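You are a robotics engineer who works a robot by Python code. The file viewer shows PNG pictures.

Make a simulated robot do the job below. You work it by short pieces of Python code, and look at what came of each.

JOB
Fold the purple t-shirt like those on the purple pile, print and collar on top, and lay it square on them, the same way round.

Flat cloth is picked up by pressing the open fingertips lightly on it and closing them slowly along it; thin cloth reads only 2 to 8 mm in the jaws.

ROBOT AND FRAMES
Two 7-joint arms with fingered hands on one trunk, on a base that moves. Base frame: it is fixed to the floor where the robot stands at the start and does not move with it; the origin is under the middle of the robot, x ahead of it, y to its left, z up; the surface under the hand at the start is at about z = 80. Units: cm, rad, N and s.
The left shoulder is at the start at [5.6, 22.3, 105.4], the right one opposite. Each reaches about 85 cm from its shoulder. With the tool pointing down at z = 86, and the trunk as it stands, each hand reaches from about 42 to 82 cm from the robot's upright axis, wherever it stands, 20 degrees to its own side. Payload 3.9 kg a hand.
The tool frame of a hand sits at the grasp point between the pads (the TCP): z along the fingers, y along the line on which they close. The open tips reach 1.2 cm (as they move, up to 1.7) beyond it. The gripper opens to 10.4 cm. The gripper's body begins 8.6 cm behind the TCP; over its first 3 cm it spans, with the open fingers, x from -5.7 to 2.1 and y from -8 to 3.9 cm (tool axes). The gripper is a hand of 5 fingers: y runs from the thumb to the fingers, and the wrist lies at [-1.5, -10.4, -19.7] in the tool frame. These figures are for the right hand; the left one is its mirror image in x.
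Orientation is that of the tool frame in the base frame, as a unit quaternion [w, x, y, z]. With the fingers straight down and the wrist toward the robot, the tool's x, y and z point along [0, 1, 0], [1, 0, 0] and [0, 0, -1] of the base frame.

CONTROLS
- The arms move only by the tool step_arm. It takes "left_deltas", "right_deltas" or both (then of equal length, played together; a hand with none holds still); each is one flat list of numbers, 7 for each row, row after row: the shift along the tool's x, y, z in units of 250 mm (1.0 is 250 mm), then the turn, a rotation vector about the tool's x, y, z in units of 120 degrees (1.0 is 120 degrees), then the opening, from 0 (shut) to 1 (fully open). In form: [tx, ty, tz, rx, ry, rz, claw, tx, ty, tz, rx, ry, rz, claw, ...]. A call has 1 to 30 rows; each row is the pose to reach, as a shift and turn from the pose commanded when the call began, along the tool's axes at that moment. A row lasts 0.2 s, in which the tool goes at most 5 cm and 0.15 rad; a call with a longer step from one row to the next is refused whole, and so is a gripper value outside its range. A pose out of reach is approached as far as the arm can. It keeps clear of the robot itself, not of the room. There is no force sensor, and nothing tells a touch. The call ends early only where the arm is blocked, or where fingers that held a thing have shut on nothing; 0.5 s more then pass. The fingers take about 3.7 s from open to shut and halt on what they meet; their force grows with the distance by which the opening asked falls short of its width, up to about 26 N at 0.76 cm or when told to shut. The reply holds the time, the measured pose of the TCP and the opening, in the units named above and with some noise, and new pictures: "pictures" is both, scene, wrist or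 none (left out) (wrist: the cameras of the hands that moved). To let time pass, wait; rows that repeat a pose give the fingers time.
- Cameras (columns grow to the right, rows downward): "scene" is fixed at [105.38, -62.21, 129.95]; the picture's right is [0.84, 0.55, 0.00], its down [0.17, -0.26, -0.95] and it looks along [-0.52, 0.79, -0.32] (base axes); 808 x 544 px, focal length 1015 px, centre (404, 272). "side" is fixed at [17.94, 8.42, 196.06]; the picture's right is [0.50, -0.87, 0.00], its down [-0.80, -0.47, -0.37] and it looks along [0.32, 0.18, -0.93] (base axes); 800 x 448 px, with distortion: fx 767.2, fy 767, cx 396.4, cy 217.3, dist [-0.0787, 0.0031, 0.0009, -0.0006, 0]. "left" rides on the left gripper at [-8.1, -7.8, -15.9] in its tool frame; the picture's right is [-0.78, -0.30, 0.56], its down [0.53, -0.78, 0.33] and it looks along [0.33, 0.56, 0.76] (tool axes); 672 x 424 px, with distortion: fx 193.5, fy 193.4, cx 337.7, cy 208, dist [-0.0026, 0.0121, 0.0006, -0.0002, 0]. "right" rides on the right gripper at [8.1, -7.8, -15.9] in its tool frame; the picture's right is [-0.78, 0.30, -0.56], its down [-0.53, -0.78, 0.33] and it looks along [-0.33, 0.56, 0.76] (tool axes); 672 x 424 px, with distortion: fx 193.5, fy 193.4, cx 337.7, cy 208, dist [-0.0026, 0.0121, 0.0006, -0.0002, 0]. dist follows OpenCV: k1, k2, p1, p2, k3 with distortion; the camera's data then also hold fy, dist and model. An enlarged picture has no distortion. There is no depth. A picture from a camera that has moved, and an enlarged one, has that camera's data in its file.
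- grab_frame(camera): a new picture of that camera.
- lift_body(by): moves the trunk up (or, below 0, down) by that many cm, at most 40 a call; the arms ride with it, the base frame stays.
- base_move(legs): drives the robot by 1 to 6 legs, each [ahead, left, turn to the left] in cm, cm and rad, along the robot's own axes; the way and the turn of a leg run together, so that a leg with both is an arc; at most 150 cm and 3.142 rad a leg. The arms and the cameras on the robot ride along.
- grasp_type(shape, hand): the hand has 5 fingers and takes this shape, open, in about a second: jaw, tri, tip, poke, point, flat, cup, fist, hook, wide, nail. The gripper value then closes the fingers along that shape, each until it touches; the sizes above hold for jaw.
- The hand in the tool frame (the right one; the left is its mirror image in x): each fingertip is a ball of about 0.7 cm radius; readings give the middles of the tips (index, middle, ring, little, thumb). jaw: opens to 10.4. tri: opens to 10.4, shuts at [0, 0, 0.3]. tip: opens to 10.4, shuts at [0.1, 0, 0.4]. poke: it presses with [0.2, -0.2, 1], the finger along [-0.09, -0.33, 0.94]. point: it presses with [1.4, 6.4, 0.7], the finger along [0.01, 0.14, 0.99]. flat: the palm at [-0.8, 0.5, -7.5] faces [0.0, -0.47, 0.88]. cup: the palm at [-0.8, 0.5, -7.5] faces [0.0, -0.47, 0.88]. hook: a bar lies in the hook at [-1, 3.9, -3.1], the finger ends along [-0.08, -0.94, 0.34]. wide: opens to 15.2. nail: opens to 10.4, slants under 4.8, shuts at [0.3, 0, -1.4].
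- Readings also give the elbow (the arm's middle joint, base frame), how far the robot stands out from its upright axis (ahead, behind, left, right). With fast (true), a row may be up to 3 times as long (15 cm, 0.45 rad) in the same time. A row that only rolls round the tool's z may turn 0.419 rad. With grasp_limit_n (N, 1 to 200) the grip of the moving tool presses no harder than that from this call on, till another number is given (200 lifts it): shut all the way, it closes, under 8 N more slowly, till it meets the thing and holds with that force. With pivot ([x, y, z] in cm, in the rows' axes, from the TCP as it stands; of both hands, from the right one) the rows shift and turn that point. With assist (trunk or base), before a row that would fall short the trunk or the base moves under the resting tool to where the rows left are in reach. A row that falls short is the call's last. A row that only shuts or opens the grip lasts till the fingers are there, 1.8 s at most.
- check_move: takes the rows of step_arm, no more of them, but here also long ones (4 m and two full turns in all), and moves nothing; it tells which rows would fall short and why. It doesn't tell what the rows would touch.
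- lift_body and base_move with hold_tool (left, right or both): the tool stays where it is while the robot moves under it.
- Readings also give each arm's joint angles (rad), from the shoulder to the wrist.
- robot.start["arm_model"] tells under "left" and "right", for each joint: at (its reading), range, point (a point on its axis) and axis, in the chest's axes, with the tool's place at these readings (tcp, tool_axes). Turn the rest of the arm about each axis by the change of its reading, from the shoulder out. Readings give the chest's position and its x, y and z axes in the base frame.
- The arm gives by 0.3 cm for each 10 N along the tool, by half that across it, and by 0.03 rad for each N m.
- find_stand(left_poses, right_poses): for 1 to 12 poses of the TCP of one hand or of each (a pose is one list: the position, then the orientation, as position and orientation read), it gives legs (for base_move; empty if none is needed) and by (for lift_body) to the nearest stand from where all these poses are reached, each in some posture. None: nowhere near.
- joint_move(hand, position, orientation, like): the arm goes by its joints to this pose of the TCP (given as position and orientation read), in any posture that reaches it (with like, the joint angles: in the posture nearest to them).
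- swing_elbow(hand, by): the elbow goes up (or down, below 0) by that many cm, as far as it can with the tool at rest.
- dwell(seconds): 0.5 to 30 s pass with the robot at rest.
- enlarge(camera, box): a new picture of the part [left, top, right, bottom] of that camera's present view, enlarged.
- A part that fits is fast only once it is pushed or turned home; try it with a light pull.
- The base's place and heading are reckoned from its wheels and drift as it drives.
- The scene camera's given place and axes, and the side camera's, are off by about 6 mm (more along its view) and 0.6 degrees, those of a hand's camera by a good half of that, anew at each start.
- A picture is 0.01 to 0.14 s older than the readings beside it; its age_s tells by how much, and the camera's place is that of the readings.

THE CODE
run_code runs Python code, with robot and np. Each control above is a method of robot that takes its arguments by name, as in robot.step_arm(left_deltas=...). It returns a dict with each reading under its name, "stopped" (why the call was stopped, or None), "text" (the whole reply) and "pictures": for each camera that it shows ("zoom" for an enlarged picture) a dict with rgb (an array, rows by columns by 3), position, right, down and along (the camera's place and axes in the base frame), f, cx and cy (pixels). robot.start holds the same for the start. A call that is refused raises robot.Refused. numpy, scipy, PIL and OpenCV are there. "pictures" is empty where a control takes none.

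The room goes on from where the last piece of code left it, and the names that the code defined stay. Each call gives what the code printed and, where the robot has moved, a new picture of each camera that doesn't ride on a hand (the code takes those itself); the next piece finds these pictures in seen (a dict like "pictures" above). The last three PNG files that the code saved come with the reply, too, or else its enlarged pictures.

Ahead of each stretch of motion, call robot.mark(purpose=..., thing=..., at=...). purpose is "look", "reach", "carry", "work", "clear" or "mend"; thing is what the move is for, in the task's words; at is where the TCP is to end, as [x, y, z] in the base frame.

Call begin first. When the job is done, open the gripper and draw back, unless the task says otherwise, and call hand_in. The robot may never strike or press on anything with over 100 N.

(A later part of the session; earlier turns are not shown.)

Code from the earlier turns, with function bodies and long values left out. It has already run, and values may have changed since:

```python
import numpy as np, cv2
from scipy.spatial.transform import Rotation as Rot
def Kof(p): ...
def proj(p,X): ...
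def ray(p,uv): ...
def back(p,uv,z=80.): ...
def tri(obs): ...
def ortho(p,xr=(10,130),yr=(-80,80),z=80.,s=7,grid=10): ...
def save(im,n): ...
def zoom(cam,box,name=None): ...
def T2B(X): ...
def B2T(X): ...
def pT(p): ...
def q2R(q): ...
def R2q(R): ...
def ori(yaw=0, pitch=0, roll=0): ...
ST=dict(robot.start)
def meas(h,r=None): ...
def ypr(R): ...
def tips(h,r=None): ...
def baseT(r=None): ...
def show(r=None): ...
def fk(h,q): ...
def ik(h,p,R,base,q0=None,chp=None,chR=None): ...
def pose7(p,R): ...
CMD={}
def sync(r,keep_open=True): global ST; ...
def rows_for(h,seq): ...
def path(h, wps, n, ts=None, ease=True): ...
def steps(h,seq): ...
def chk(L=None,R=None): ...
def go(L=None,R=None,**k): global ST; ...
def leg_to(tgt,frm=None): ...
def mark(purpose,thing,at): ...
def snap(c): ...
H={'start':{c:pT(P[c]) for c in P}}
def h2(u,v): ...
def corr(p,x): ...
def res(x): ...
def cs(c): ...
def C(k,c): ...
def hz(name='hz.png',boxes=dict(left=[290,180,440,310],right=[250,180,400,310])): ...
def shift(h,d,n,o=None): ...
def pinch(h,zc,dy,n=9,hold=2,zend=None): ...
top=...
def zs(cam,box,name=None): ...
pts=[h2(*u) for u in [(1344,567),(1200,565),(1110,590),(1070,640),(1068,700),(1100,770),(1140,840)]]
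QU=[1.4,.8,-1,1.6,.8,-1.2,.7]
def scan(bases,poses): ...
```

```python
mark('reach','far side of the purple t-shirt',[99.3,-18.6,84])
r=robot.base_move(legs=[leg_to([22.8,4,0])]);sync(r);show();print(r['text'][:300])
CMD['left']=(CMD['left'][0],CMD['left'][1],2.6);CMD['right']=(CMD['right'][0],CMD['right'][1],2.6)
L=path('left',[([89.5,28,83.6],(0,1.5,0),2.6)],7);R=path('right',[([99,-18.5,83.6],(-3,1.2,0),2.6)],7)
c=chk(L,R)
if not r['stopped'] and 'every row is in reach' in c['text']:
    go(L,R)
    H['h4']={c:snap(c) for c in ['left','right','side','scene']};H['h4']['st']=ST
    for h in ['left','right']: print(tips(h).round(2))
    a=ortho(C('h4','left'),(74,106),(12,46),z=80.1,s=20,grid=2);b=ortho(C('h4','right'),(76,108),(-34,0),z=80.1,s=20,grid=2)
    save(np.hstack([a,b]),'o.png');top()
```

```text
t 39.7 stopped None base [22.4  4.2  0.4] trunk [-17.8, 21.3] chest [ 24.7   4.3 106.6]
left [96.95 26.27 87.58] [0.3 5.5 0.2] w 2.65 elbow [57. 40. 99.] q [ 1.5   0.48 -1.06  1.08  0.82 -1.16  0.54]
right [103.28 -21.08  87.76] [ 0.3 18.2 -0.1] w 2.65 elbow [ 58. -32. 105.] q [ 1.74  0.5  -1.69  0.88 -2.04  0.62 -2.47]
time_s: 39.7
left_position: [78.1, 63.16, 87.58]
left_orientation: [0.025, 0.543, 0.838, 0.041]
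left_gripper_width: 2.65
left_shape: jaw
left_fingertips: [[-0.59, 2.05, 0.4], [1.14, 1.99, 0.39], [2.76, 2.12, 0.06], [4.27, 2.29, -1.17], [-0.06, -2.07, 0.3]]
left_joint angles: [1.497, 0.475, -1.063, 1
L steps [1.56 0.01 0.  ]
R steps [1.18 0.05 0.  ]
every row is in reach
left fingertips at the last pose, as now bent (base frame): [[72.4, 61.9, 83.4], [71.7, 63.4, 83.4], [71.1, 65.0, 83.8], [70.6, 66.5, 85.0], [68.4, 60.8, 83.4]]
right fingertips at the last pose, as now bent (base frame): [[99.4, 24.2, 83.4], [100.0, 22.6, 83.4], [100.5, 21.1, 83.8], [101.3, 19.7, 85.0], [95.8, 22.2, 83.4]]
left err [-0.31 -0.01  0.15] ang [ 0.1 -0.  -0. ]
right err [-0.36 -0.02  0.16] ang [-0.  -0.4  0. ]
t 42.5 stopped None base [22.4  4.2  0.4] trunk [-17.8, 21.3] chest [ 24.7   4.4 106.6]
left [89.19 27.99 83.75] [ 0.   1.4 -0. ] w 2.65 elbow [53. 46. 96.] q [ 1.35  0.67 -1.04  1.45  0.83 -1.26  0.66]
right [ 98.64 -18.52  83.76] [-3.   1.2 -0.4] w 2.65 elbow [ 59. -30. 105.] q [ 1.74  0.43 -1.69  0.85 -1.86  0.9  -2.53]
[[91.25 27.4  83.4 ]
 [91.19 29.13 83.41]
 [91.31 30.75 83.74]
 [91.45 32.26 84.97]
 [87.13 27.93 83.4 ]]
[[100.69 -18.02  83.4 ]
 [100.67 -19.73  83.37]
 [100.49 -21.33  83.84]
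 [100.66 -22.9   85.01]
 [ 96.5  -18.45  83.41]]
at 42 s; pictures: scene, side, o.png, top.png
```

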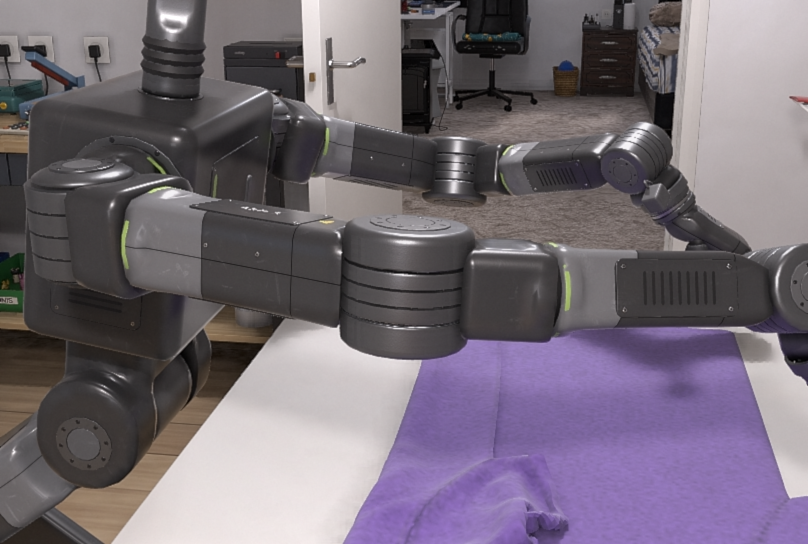

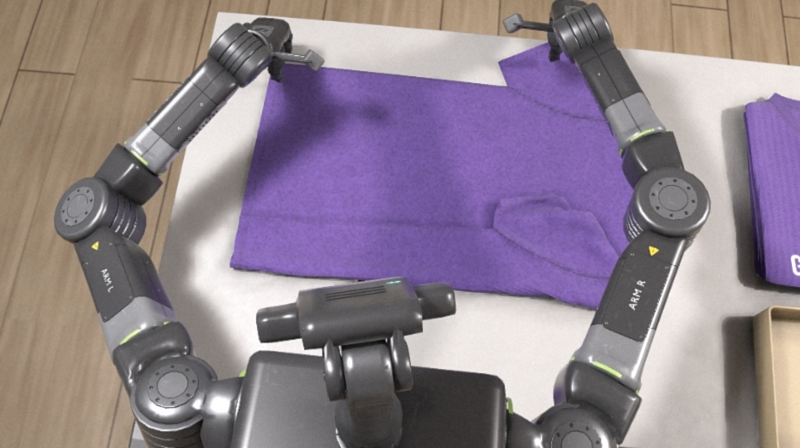

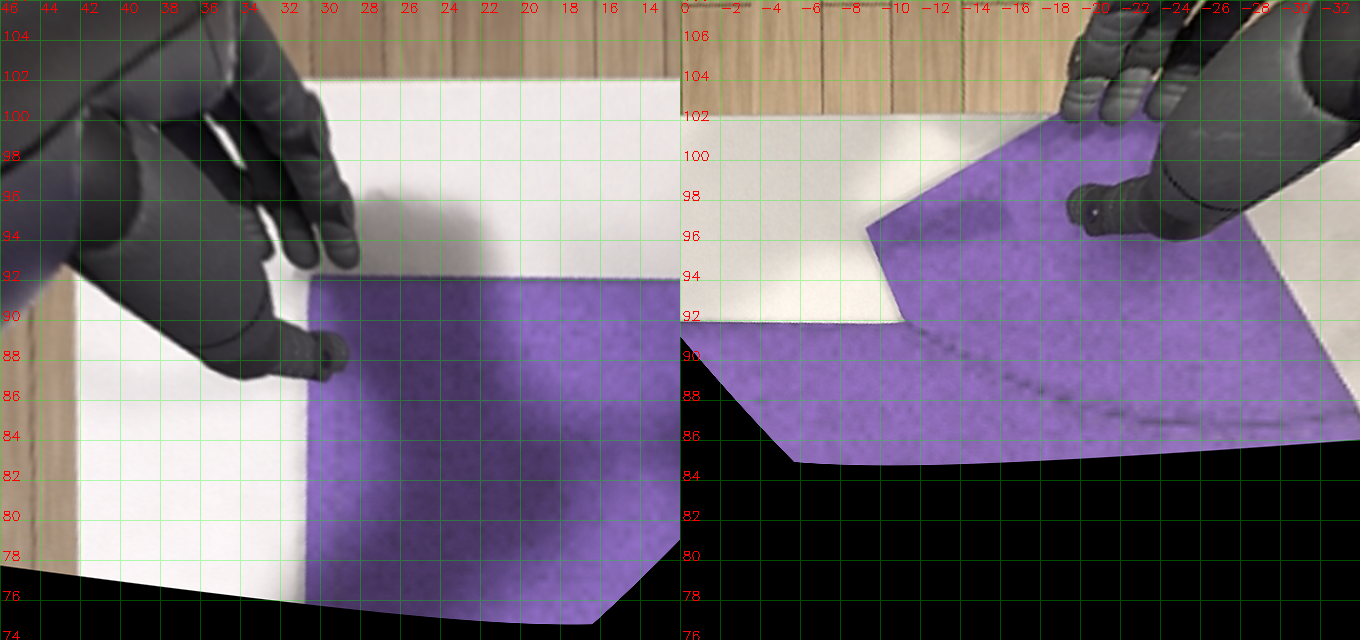

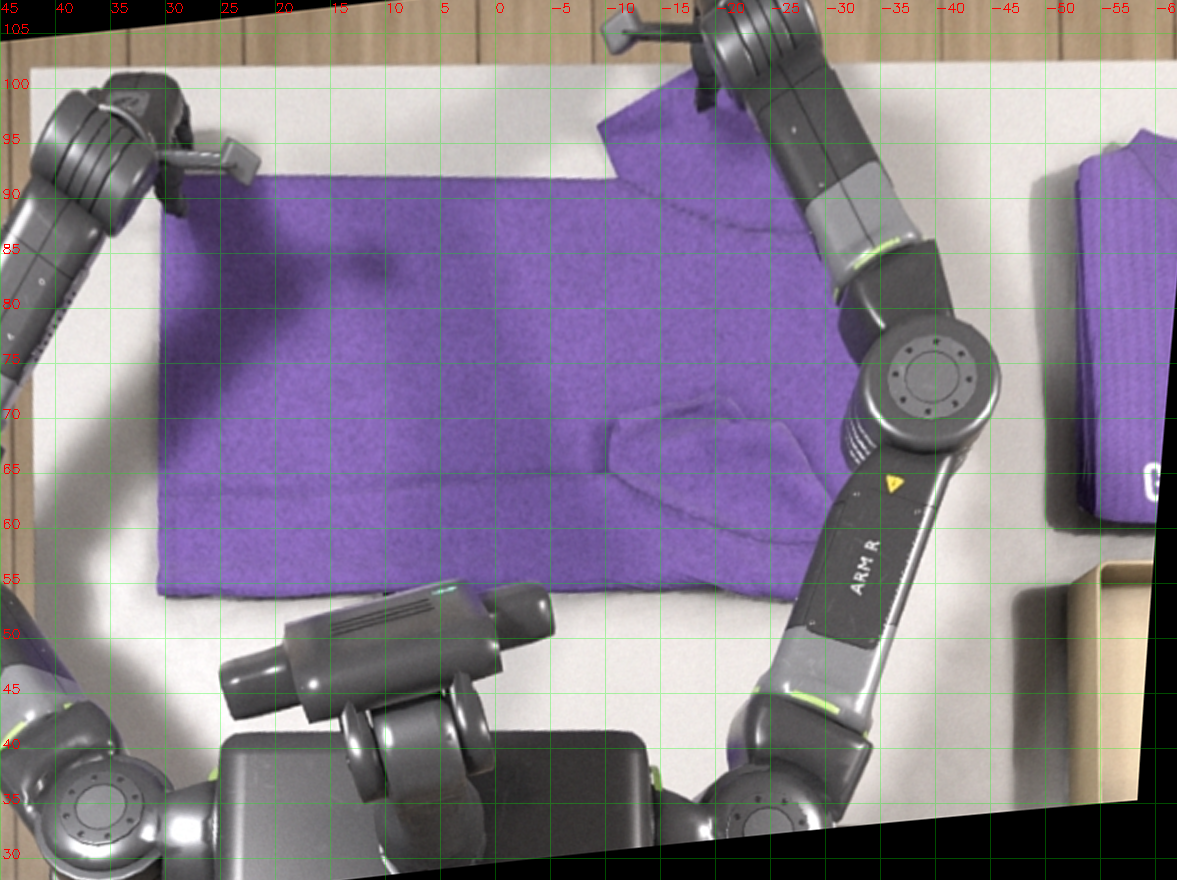

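```python
L=path('left',[([90.3,28.2,82.2],(0,1.0,0),2.6),([90.35,28.2,80.85],(0,0.8,0),2.6)],5);R=path('right',[([99.4,-17.4,82.2],(9,0.5,0),2.6),([99.5,-17.3,80.85],(10,0.3,0),2.6)],5)
c=chk(L,R)
if 'every row is in reach' in c['text']:
    mark('reach','far side of the purple t-shirt',[99.5,-17.3,81])
    go(L,R)
    for h in ['left','right']: print(tips(h).round(2))
    hz('z1.png')
    ez=[meas(h)[0][2]-CMD[h][0][2] for h in ['left','right']]
    if min(ez)>.28:
        mark('work','pinch the far side of the purple t-shirt',[98.2,-17.5,81.2])
        go(pinch('left',80.9,-1.3,n=7,hold=3),pinch('right',80.9,-1.3,n=7,hold=3),grasp_limit_n=12)
        for h in ['left','right']: print(ST[h+'_fingertips']);print(tips(h).round(2))
        hz();top()
```

```text
L steps [0.71 0.   0.  ]
R steps [1.19 0.07 0.  ]
every row is in reach
left fingertips at the last pose, as now bent (base frame): [[73.1, 62.4, 80.6], [72.4, 64.0, 80.6], [71.8, 65.5, 81.0], [71.4, 67.0, 82.2], [69.1, 61.3, 80.7]]
right fingertips at the last pose, as now bent (base frame): [[99.0, 25.8, 80.6], [100.0, 24.4, 80.6], [100.9, 23.1, 81.0], [101.9, 21.9, 82.2], [95.9, 23.1, 80.7]]
left err [-0.33 -0.03  0.5 ] ang [-0.2 -0.   0.1]
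right err [-0.38  0.04  0.46] ang [-0.3 -0.1  0.1]
t 43.9 stopped None base [22.4  4.2  0.4] trunk [-17.8, 21.3] chest [ 24.5   4.4 106.7]
left [90.02 28.17 81.35] [-0.1  1.  -0. ] w 2.68 elbow [53. 45. 96.] q [ 1.32  0.65 -1.05  1.38  0.81 -1.21  0.64]
right [ 99.12 -17.26  81.31] [ 9.9  0.6 -0.1] w 2.68 elbow [ 59. -28. 103.] q [ 1.66  0.38 -1.6   0.7  -1.69  0.83 -2.94]
[[92.08 27.57 80.99]
 [92.02 29.3  80.99]
 [92.15 30.92 81.32]
 [92.3  32.43 82.56]
 [87.96 28.11 81.01]]
[[100.99 -16.31  80.93]
 [101.36 -17.98  80.89]
 [101.54 -19.58  81.35]
 [102.07 -21.07  82.51]
 [ 97.01 -17.66  80.99]]
left err [-0.3  -0.04  0.27] ang [-0.1 -0.1 -0. ]
right err [-0.32  0.02  0.3 ] ang [-0.2 -0.1  0.1]
t 46.4 stopped None base [22.4  4.2  0.4] trunk [-17.8, 21.3] chest [ 24.6   4.4 106.7]
left [88.75 28.16 81.17] [ 0.   0.9 -0.1] w 0.65 elbow [53. 46. 96.] q [ 1.32  0.68 -1.07  1.44  0.82 -1.22  0.68]
right [ 97.9  -17.51  81.2 ] [ 9.9  0.5 -0.1] w 0.91 elbow [ 59. -30. 104.] q [ 1.67  0.44 -1.62  0.82 -1.73  0.83 -2.86]
[[-0.62, 0.93, 0.25], [1.06, 0.8, 0.28], [2.87, 0.69, 0.01], [4.16, 0.94, -1.2], [0.02, -0.02, -0.07]]
[[89.69 27.54 80.94]
 [89.55 29.22 80.9 ]
 [89.44 31.03 81.17]
 [89.67 32.32 82.38]
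 [88.73 28.18 81.24]]
[[0.51, 1.12, 0.24], [-1.1, 0.89, 0.34], [-2.75, 0.65, -0.03], [-4.2, 0.89, -1.24], [0.13, -0.33, 0.03]]
[[ 98.92 -16.81  80.97]
 [ 98.97 -18.44  80.87]
 [ 99.01 -20.1   81.24]
 [ 99.49 -21.49  82.46]
 [ 97.55 -17.43  81.17]]
at 47 s; pictures: scene, side, z1.png, hz.png, top.png
```

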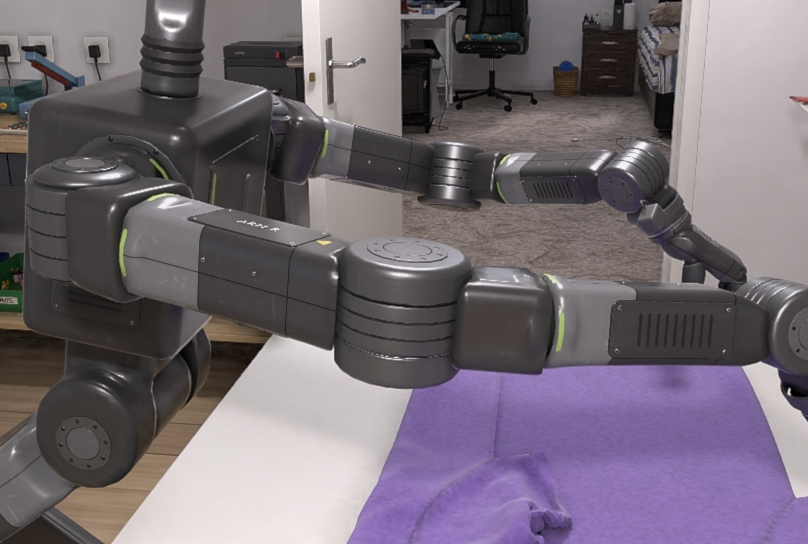

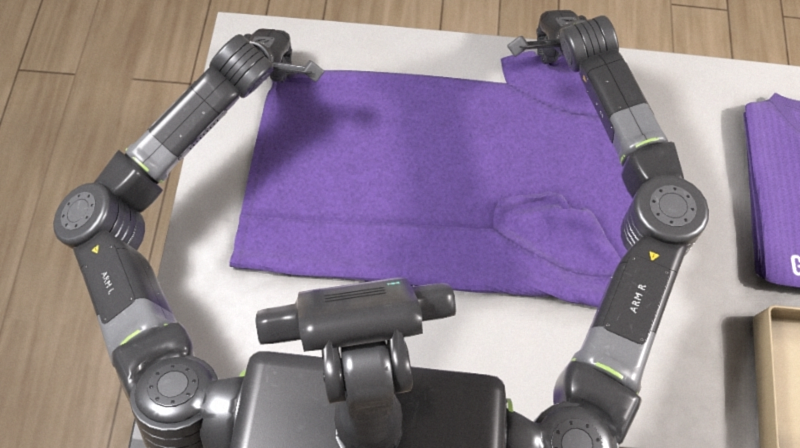

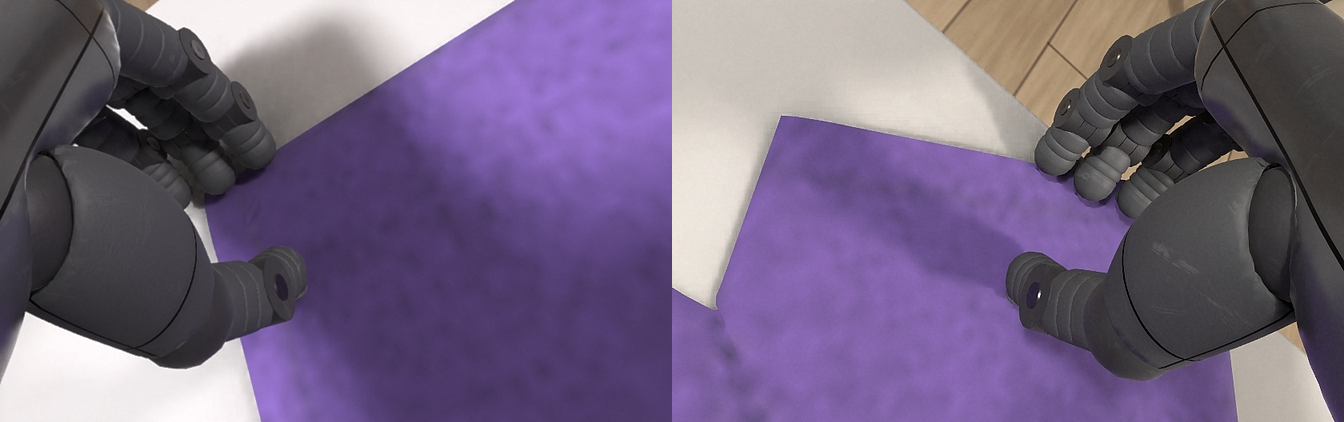

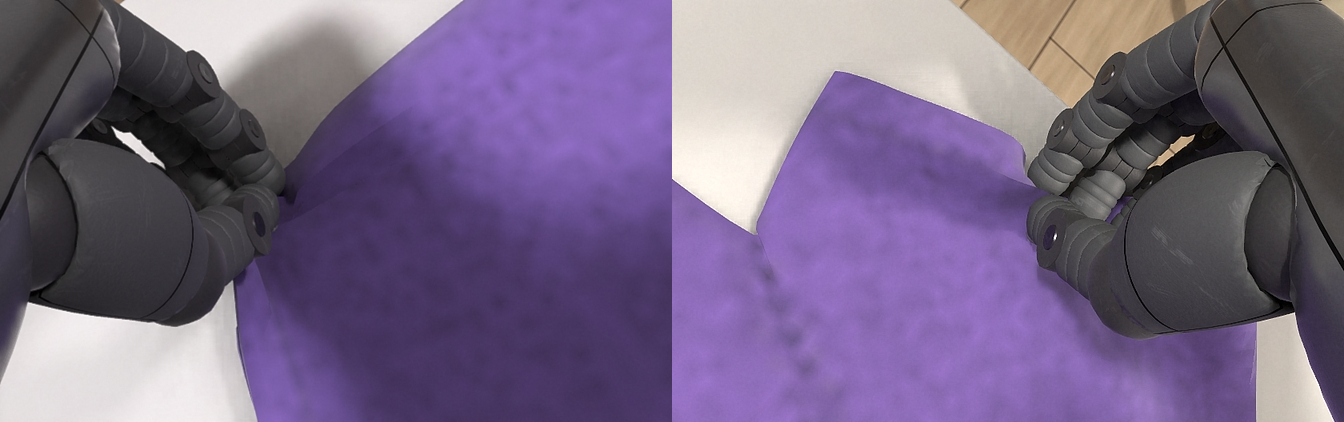

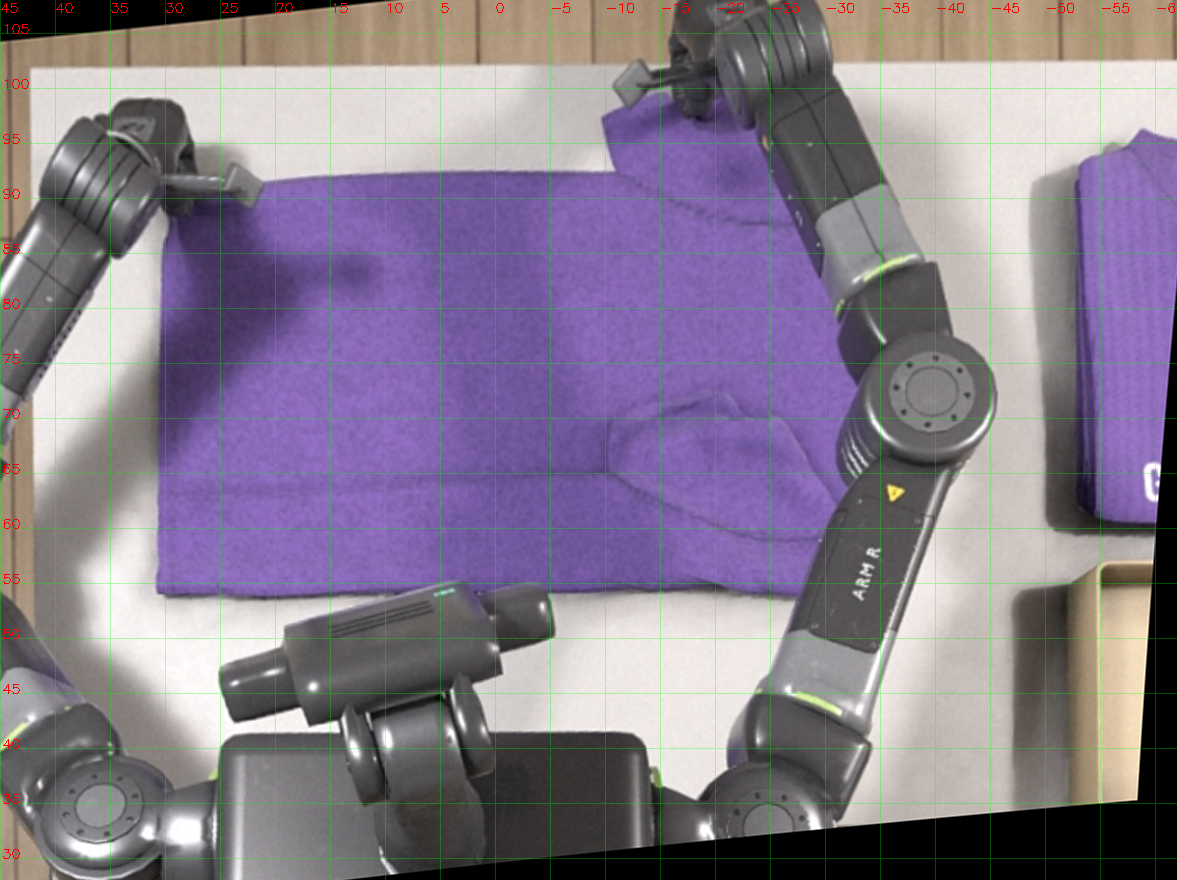

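```python
L=path('left',[([88,28.2,83],(0,6,0),0),([86.8,28.2,84.2],(0,16,0),0)],8,ts=[.5,1]);R=path('right',[([94.5,-17.5,86],(6,2,0),0),([88.3,-17.5,90.5],(3,8,0),0)],8,ts=[.5,1])
c=chk(L,R)
if 'every row is in reach' in c['text']:
    mark('work','fold the far side of the purple t-shirt',[68.5,-17.5,85.5])
    go(L,R)
    if not ST['stopped'] and min(ST['left_gripper_width'],ST['right_gripper_width'])>.25:
        r=robot.base_move(legs=[[-8,0,0]]);sync(r);show()
        L=path('left',[([77.4,28.2,83.9],(0,40,0),0)],9);R=path('right',[([73,-17.5,88.6],(0,15,0),0),([68.7,-17.5,85.5],(0,19,0),0)],9,ts=[.55,1])
        c=chk(L,R)
        if 'every row is in reach' in c['text']: go(L,R)
    top();hz(boxes=dict(left=[230,60,560,330],right=[120,60,450,330]))
```

```text
L steps [0.67 0.05 0.  ]
R steps [2.21 0.03 0.  ]
every row is in reach
left fingertips at the last pose, as now bent (base frame): [[68.9, 60.5, 84.3], [68.1, 62.0, 84.4], [67.1, 63.5, 84.5], [66.5, 64.7, 85.7], [67.7, 60.7, 84.4]]
right fingertips at the last pose, as now bent (base frame): [[88.3, 20.5, 90.5], [88.8, 19.0, 90.5], [89.3, 17.4, 90.7], [90.0, 16.1, 91.9], [87.2, 19.5, 90.6]]
left err [-0.2  -0.03  0.08] ang [1.7 0.1 0. ]
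right err [ 0.49  0.05 -0.31] ang [ 1.   0.  -0.4]
STOPPED time_s: 48.6
left_position: [67.87, 60.72, 84.28]
left_orientation: [0.067, 0.542, 0.831, 0.105]
left_gripper_width: 0.0
left_shape: jaw
left_fingertips: [[-0.55, 0.64, 0.44], [1.13, 0.39, 0.36], [2.77, 0.24, 0.02], [4.32, 0.64, -1.11], [0.07, -0.16, 0.23]]
left_joint angles: [1.225, 0.82, -1.031, 1.744, 0.597, -1.147, 0.874]
left_elbow: [25.0, 65.2, 95.0]
right_position: [88.28, 19.86, 90.19]
right_orientation: [0.032, 0.52, 0.852, 0.052]
right_gripper_width: 0.88
right_shape: jaw
right_fingertips: [[0.5, 1.1, 0.33], [-1.1, 0.89, 0.34], [-2.75, 0.65, -0.03], [-4.17, 0.87, -1.15], [0.13, -0.33, 0.03]]
right_joint angles: [1.857, 0.78, -1.677, 1.559, -2.056, 1.005, -2.248]
right_elbow: [64.4, -14.8, 108.4]
left joints allow a turn about the tool's z of: [2.618, -2.793]
right joints allow a turn about the tool's z of: [2.094, -0.349]
trunk travel left (down, up): [-17.9, 21.2]
robot x, y, heading: [18.81, 12.93, 0.422]
stands out: [71.0, 42.0, 53.0, 51.0]
chest position: [20.68, 13.87, 106.71]
chest axes: [[0.901, 0.4023, -0.1625], [-0.4077, 0.9131, 0.0], [0.1484, 0.0663, 0.9867]]
stopped in row 8 (left hand): the held thing left the tool; the commanded pose is now the measured one
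t 48.6 stopped stopped in row 8 (left hand): the held thing left the tool; the commanded pose is now the measured one base [22.4  4.2  0.4] trunk [-17.9, 21.2] chest [ 24.5   4.3 106.7]
left [86.6  28.17 84.28] [-0.  14.3  0.1] w 0.0 elbow [49. 50. 95.] q [ 1.23  0.82 -1.03  1.74  0.6  -1.15  0.87]
right [ 88.79 -17.45  90.19] [ 3.4  7.  -0. ] w 0.88 elbow [ 53. -40. 108.] q [ 1.86  0.78 -1.68  1.56 -2.06  1.   -2.25]
at 49 s; pictures: scene, side, top.png, hz.png
```

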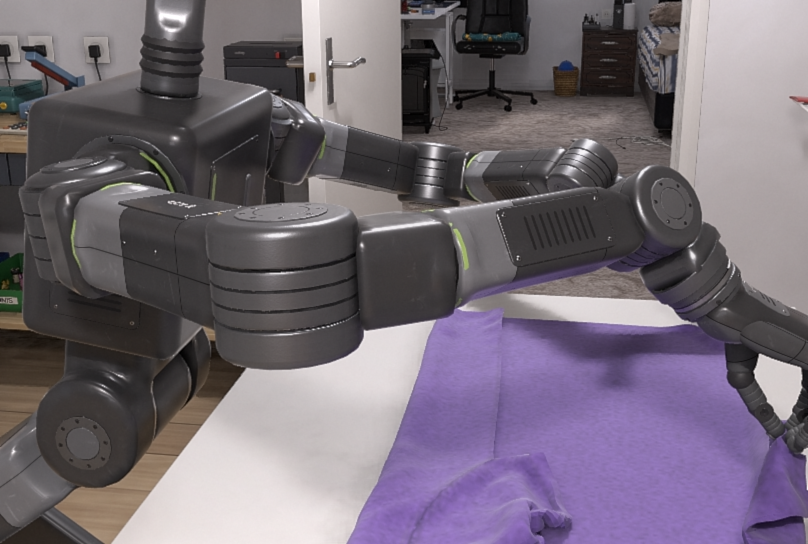

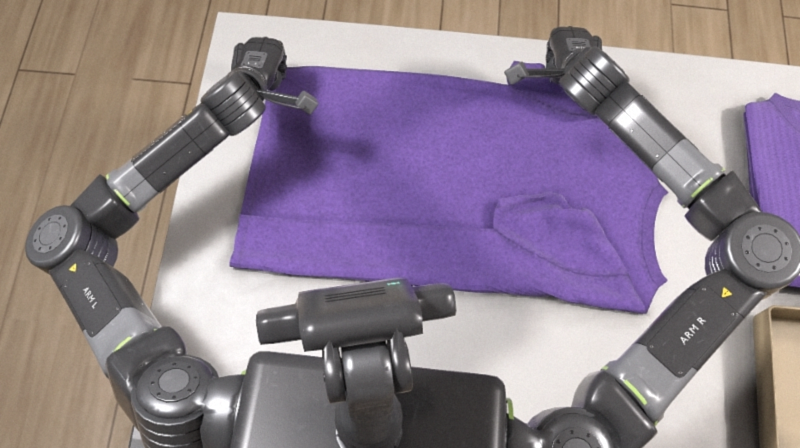

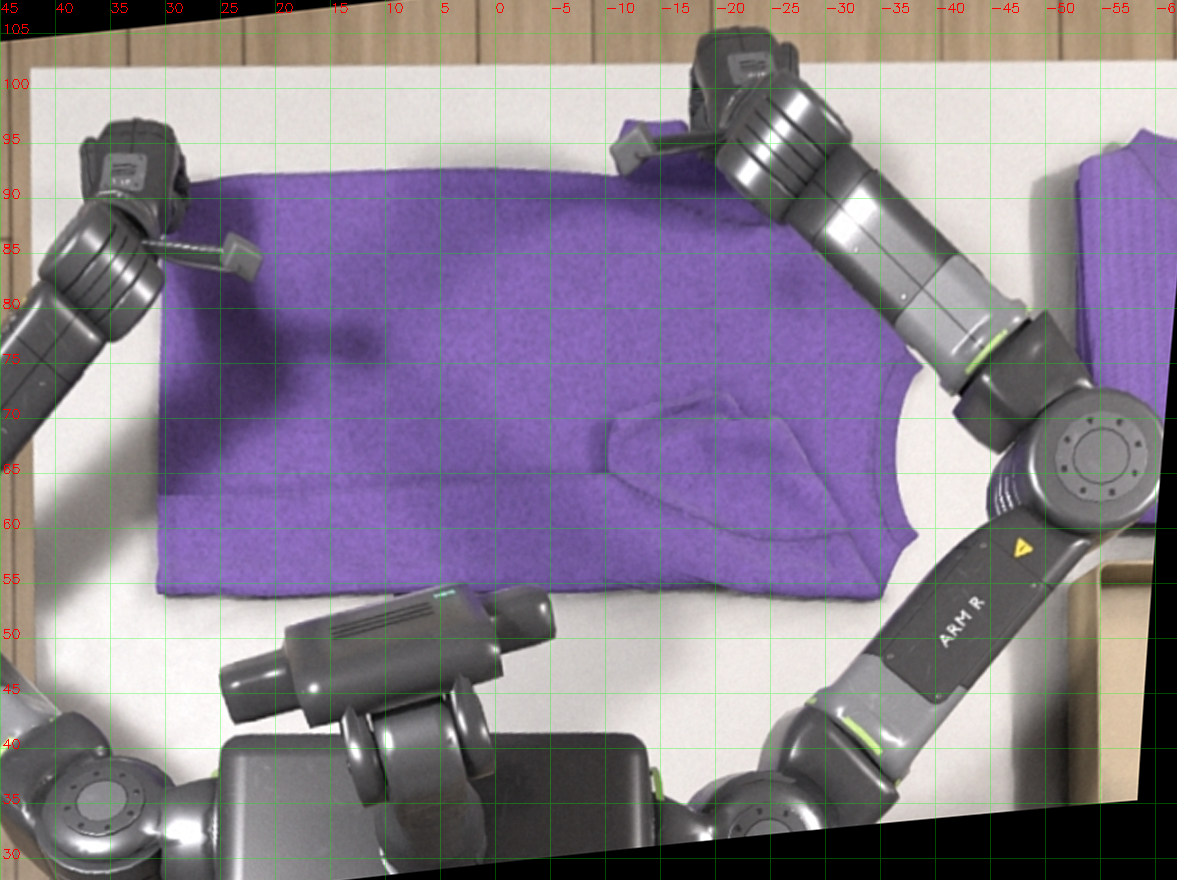

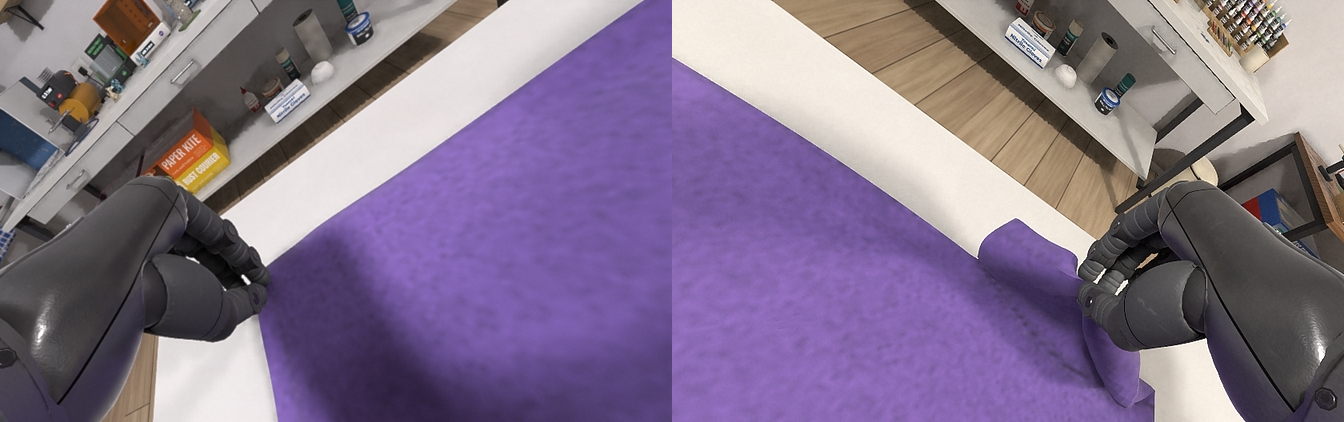

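```python
p=zs('left',[290,180,440,310],'z1')
save(ortho(cs('left'),(76,102),(14,40),z=80.2,s=28,grid=2),'o.png')
zs('scene',[640,270,808,380],'z2')
```

```text
at 50 s; pictures: z1.png, o.png, z2.png
```

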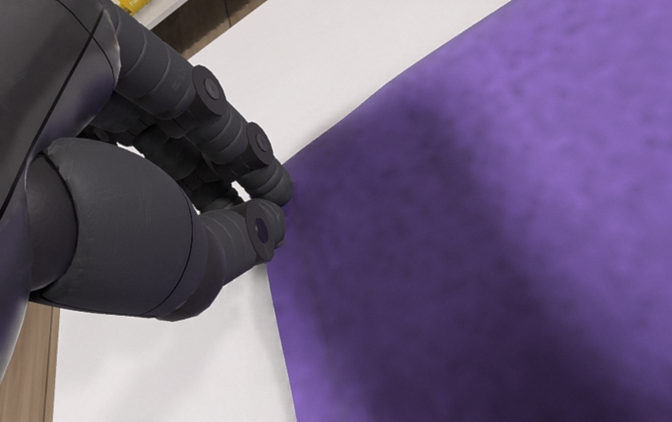

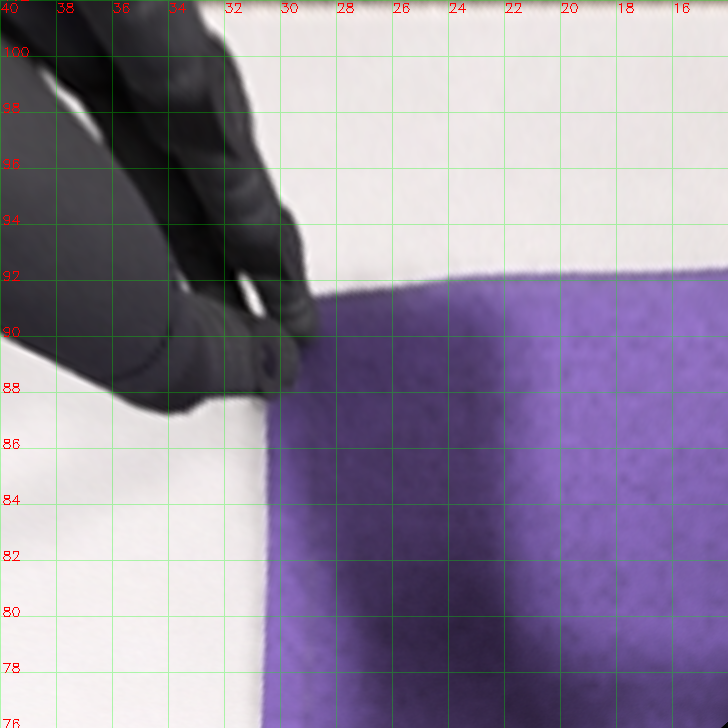

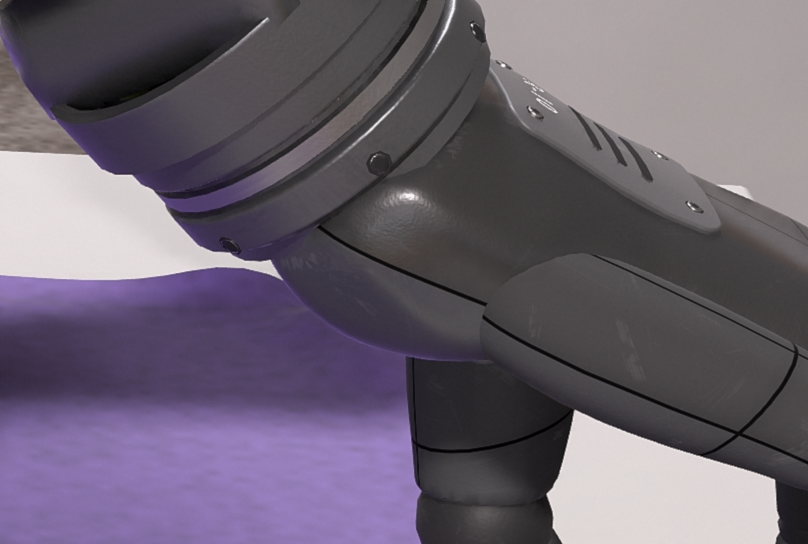

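```python
CMD['left']=(CMD['left'][0],CMD['left'][1],0.);CMD['right']=(CMD['right'][0],CMD['right'][1],0.)
L=path('left',[([88,27.8,83.6],(0,5,0),2.6),([88.6,27.6,82.6],(0,1.5,0),3.9),([88.6,27.6,80.95],(0,1.2,0),3.9)],11,ts=[.42,.68,1])
mark('mend','far hem corner of the purple t-shirt',[88.6,27.6,81])
go(L,None)
print(tips('left').round(2));zs('left',[290,180,440,310],'z1')
if meas('left')[0][2]-CMD['left'][0][2]>.2:
    go(pinch('left',80.9,-1.7,n=10,hold=3),None,grasp_limit_n=16)
    print(ST['left_fingertips']);zs('left',[290,180,440,310],'z2')
```

```text
left err [ 0.02 -0.02  0.42] ang [-0.3  0.  -0. ]
t 52.7 stopped None base [22.4  4.2  0.4] trunk [-17.9, 21.2] chest [ 24.5   4.3 106.7]
left [88.62 27.58 81.37] [0.  1.5 0. ] w 3.8 elbow [53. 46. 95.] q [ 1.3   0.68 -1.05  1.46  0.79 -1.23  0.69]
right [ 88.79 -17.52  90.26] [3.4 6.8 0. ] w 0.88 elbow [ 53. -39. 108.] q [ 1.86  0.78 -1.68  1.56 -2.05  1.01 -2.25]
[[91.19 27.   81.01]
 [91.38 28.68 81.03]
 [91.31 30.38 81.38]
 [91.44 31.97 82.65]
 [85.96 27.55 81.04]]
left err [ 0.11 -0.03  0.3 ] ang [-0.4 -0.2 -0.1]
t 55.5 stopped None base [22.4  4.2  0.4] trunk [-17.9, 21.2] chest [ 24.5   4.3 106.7]
left [87.01 27.57 81.2 ] [ 0.1  1.6 -0.2] w 0.94 elbow [52. 47. 95.] q [ 1.28  0.71 -1.04  1.54  0.78 -1.24  0.73]
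right [ 88.77 -17.45  90.17] [3.4 6.8 0. ] w 0.88 elbow [ 53. -39. 108.] q [ 1.86  0.78 -1.68  1.56 -2.05  1.01 -2.25]
[[-0.68, 1.23, 0.39], [1.11, 1.01, 0.24], [2.8, 0.74, 0.04], [4.3, 0.89, -1.18], [-0.29, -0.35, -0.04]]
at 56 s; pictures: scene, side, z1.png, z2.png
```

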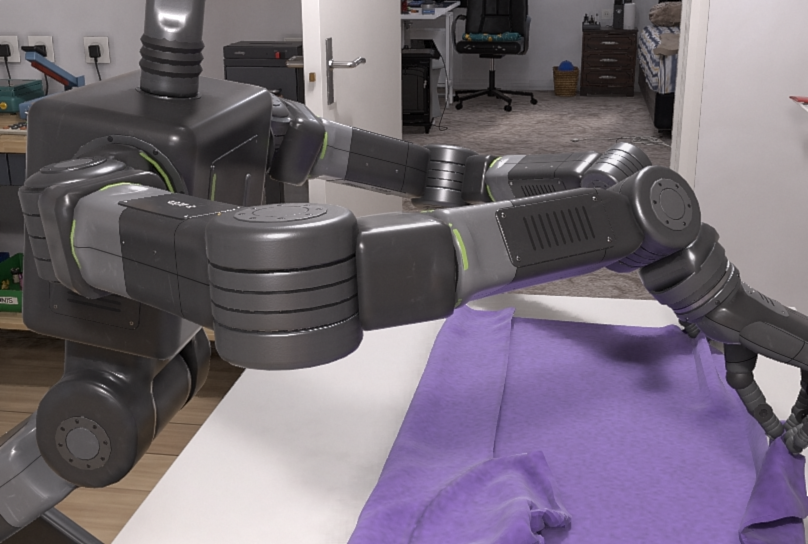

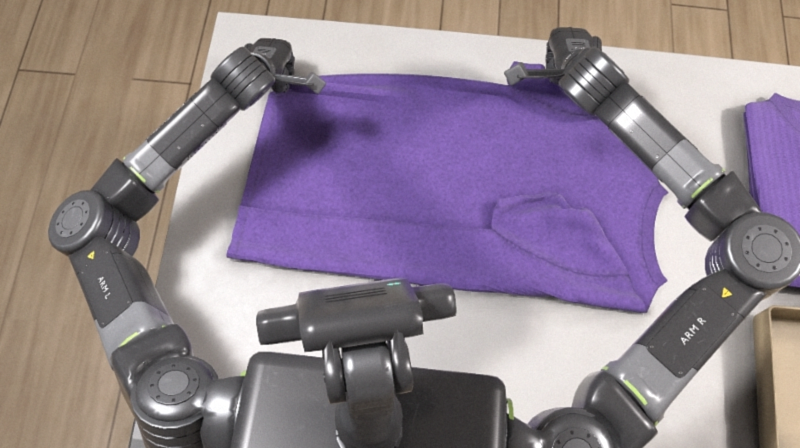

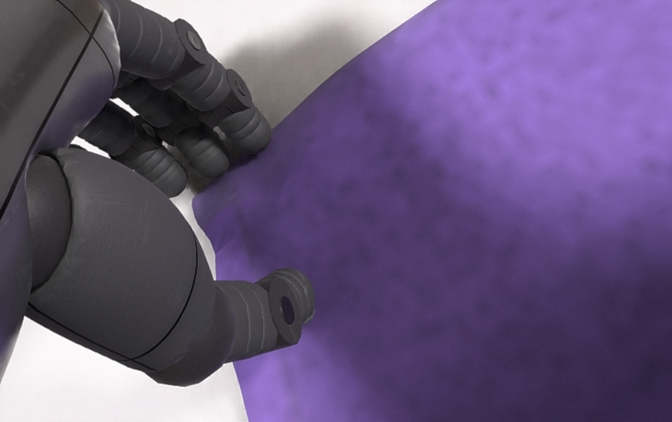

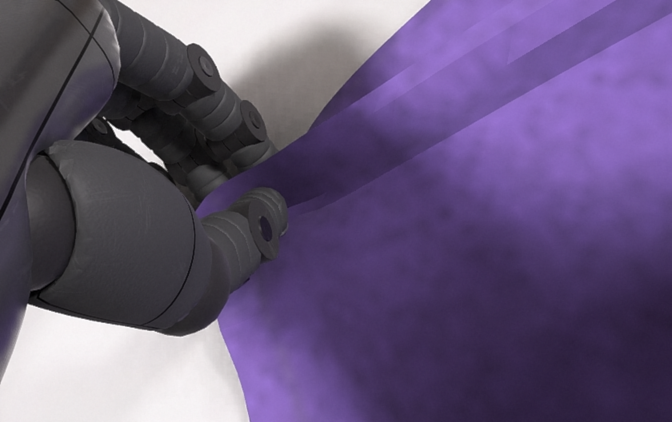

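```python
L=path('left',[([86.7,27.7,84],(0,18,0),0)],5)
mark('work','fold the far side of the purple t-shirt',[68.7,-17.5,85.5])
go(L,None)
if not ST['stopped'] and min(ST['left_gripper_width'],ST['right_gripper_width'])>.25:
    r=robot.base_move(legs=[[-6.3,0,0]]);sync(r);show()
    L=path('left',[([80.2,28.1,83.9],(0,42,0),0)],9);R=path('right',[([74,-17.5,88.8],(0,14,0),0),([68.9,-17.5,85.5],(0,18,0),0)],9,ts=[.6,1])
    c=chk(L,R)
    if 'every row is in reach' in c['text']: go(L,R)
top();hz(boxes=dict(left=[230,60,560,330],right=[120,60,450,330]))
```

```text
left err [ 0.06  0.07 -0.04] ang [-0.  -0.2 -0.2]
t 57.7 stopped None base [22.4  4.2  0.4] trunk [-17.9, 21.2] chest [ 24.6   4.3 106.7]
left [86.76 27.77 83.96] [ 0.2 18.  -0.3] w 0.6 elbow [49. 50. 94.] q [ 1.18  0.83 -1.03  1.78  0.5  -1.1   0.94]
right [ 88.79 -17.43  90.17] [3.4 6.7 0.1] w 0.88 elbow [ 53. -39. 108.] q [ 1.86  0.78 -1.68  1.56 -2.05  1.01 -2.25]
t 59.3 stopped None base [16.2  4.6  0.4] trunk [-17.9, 21.2] chest [ 18.3   4.3 106.7]
left [80.47 27.72 83.87] [ 0.2 18.  -0.3] w 0.6 elbow [42. 50. 94.] q [ 1.18  0.83 -1.03  1.77  0.5  -1.1   0.94]
right [ 82.6  -17.51  90.17] [3.4 6.9 0.1] w 0.88 elbow [ 47. -39. 108.] q [ 1.86  0.78 -1.68  1.55 -2.05  1.   -2.25]
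L steps [0.07 0.06 0.  ]
R steps [2.   0.03 0.  ]
every row is in reach
left fingertips at the last pose, as now bent (base frame): [[63.2, 58.0, 84.5], [62.3, 59.4, 84.3], [61.2, 60.7, 84.3], [60.0, 61.8, 85.3], [61.9, 57.9, 83.8]]
right fingertips at the last pose, as now bent (base frame): [[70.9, 12.7, 85.6], [71.4, 11.2, 85.5], [71.8, 9.6, 85.7], [72.1, 8.1, 86.9], [69.8, 11.8, 85.4]]
left err [ 0.01 -0.03  0.04] ang [-0.2 -0.1  0.1]
right err [-0.07  0.03  0.06] ang [0.1 0.3 0.1]
t 61.6 stopped None base [16.3  4.6  0.4] trunk [-17.9, 21.2] chest [ 18.2   4.3 106.8]
left [80.21 28.07 83.94] [-0.2 42.2 -0. ] w 0.49 elbow [37. 51. 90.] q [ 0.88  0.87 -0.93  1.9  -0.18 -0.86  1.29]
right [ 68.83 -17.47  85.56] [-0.1 17.9  0.3] w 0.88 elbow [ 39. -46. 105.] q [ 1.7   1.08 -1.72  2.24 -2.66  1.17 -1.69]
at 62 s; pictures: scene, side, top.png, hz.png
```

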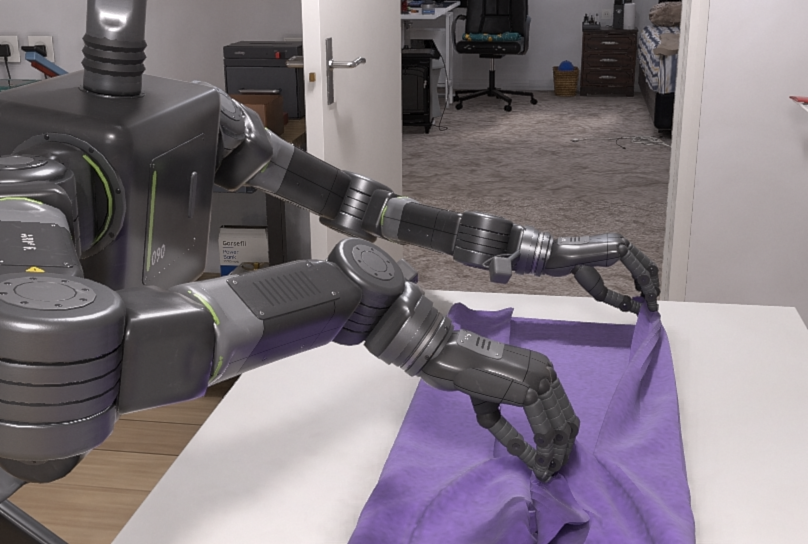

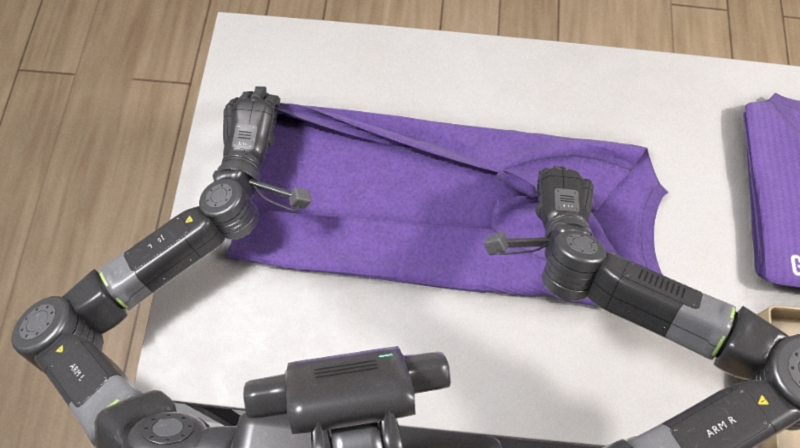

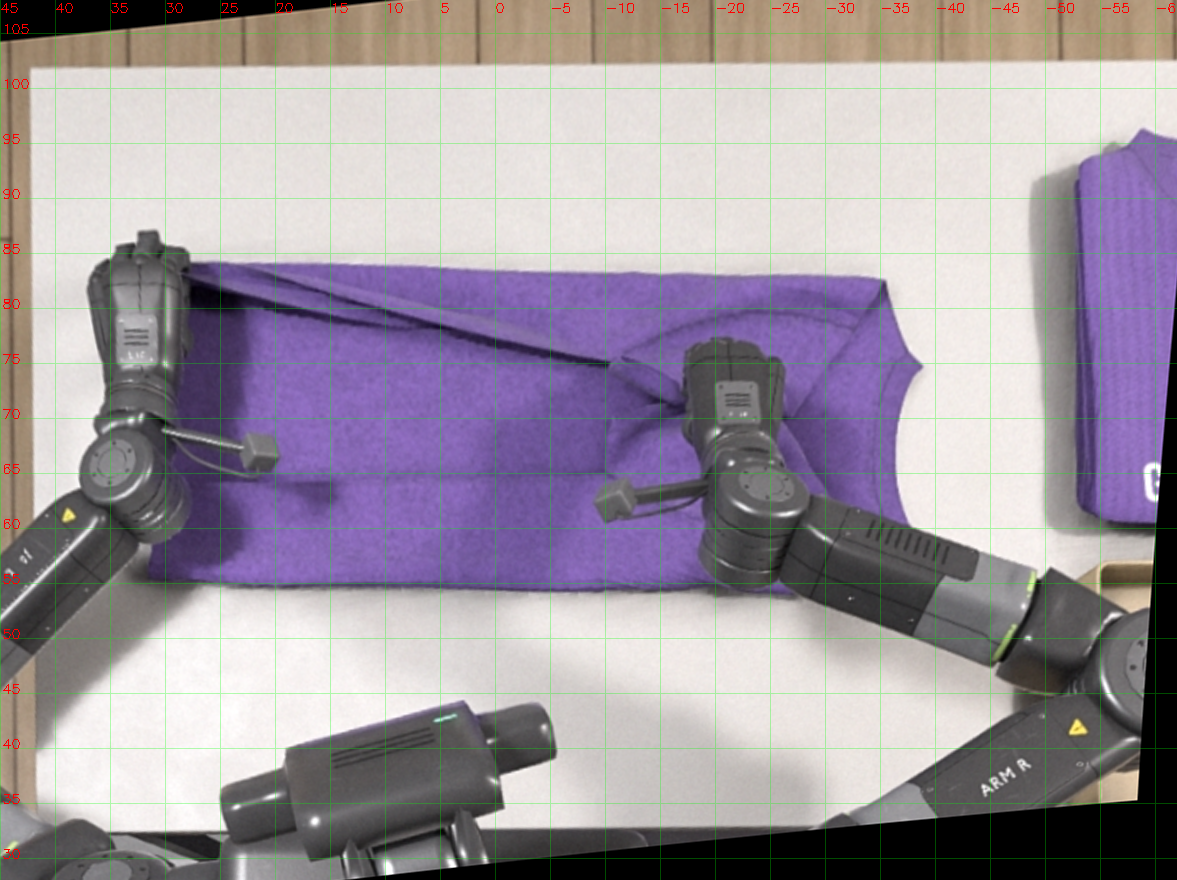

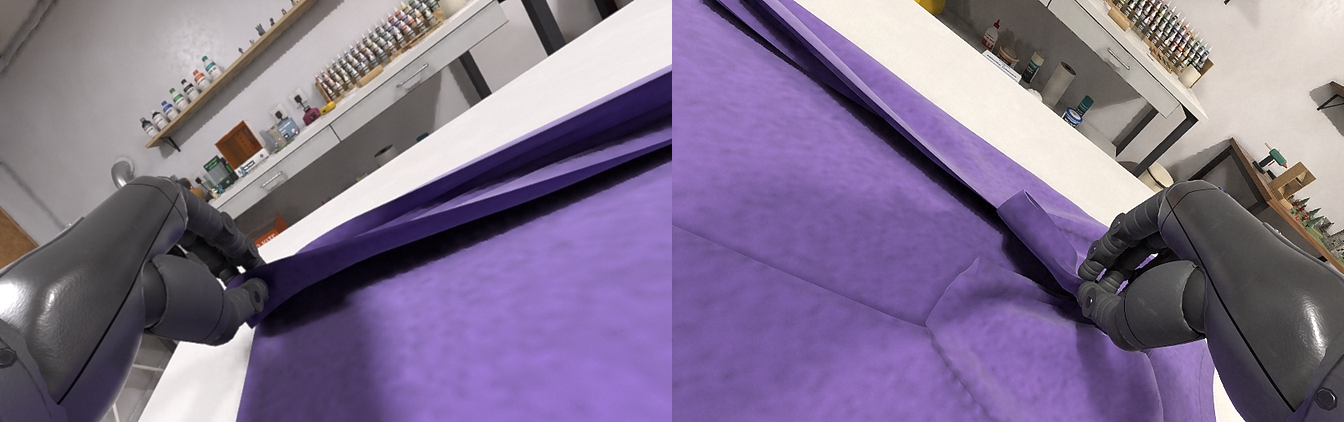

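```python
L=path('left',[([77.9,28.3,83.0],(0,40,0),0)],5);R=path('right',[([66.0,-17.5,83.6],(0,15,0),0)],5)
c=chk(L,R)
if 'every row is in reach' in c['text']:
    mark('work','fold the far side of the purple t-shirt',[66,-17.5,83.6])
    go(L,R)
top();zs('scene',[440,400,700,544],'z1');zs('scene',[560,250,720,370],'z2')
```

```text
L steps [0.63 0.01 0.  ]
R steps [0.88 0.01 0.  ]
every row is in reach
left fingertips at the last pose, as now bent (base frame): [[61.2, 57.2, 83.4], [60.2, 58.6, 83.4], [59.0, 60.0, 83.3], [57.8, 61.1, 84.4], [59.7, 57.0, 82.9]]
right fingertips at the last pose, as now bent (base frame): [[68.3, 11.5, 83.6], [68.7, 10.0, 83.6], [69.1, 8.4, 83.8], [69.5, 7.0, 85.0], [67.1, 10.6, 83.5]]
left err [-0.02 -0.    0.03] ang [-0.1 -0.1  0.1]
right err [0.01 0.03 0.03] ang [ 0.2 -0.2 -0.1]
t 64.2 stopped None base [16.3  4.6  0.4] trunk [-17.9, 21.2] chest [ 18.2   4.3 106.7]
left [77.88 28.3  83.03] [-0.2 40.1 -0. ] w 0.49 elbow [36. 52. 90.] q [ 0.85  0.92 -0.95  1.97 -0.16 -0.9   1.31]
right [ 66.01 -17.47  83.63] [ 0.1 14.8 -0.2] w 0.88 elbow [ 39. -46. 105.] q [ 1.7   1.1  -1.77  2.31 -2.65  1.2  -1.66]
at 64 s; pictures: scene, side, top.png, z1.png, z2.png
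```

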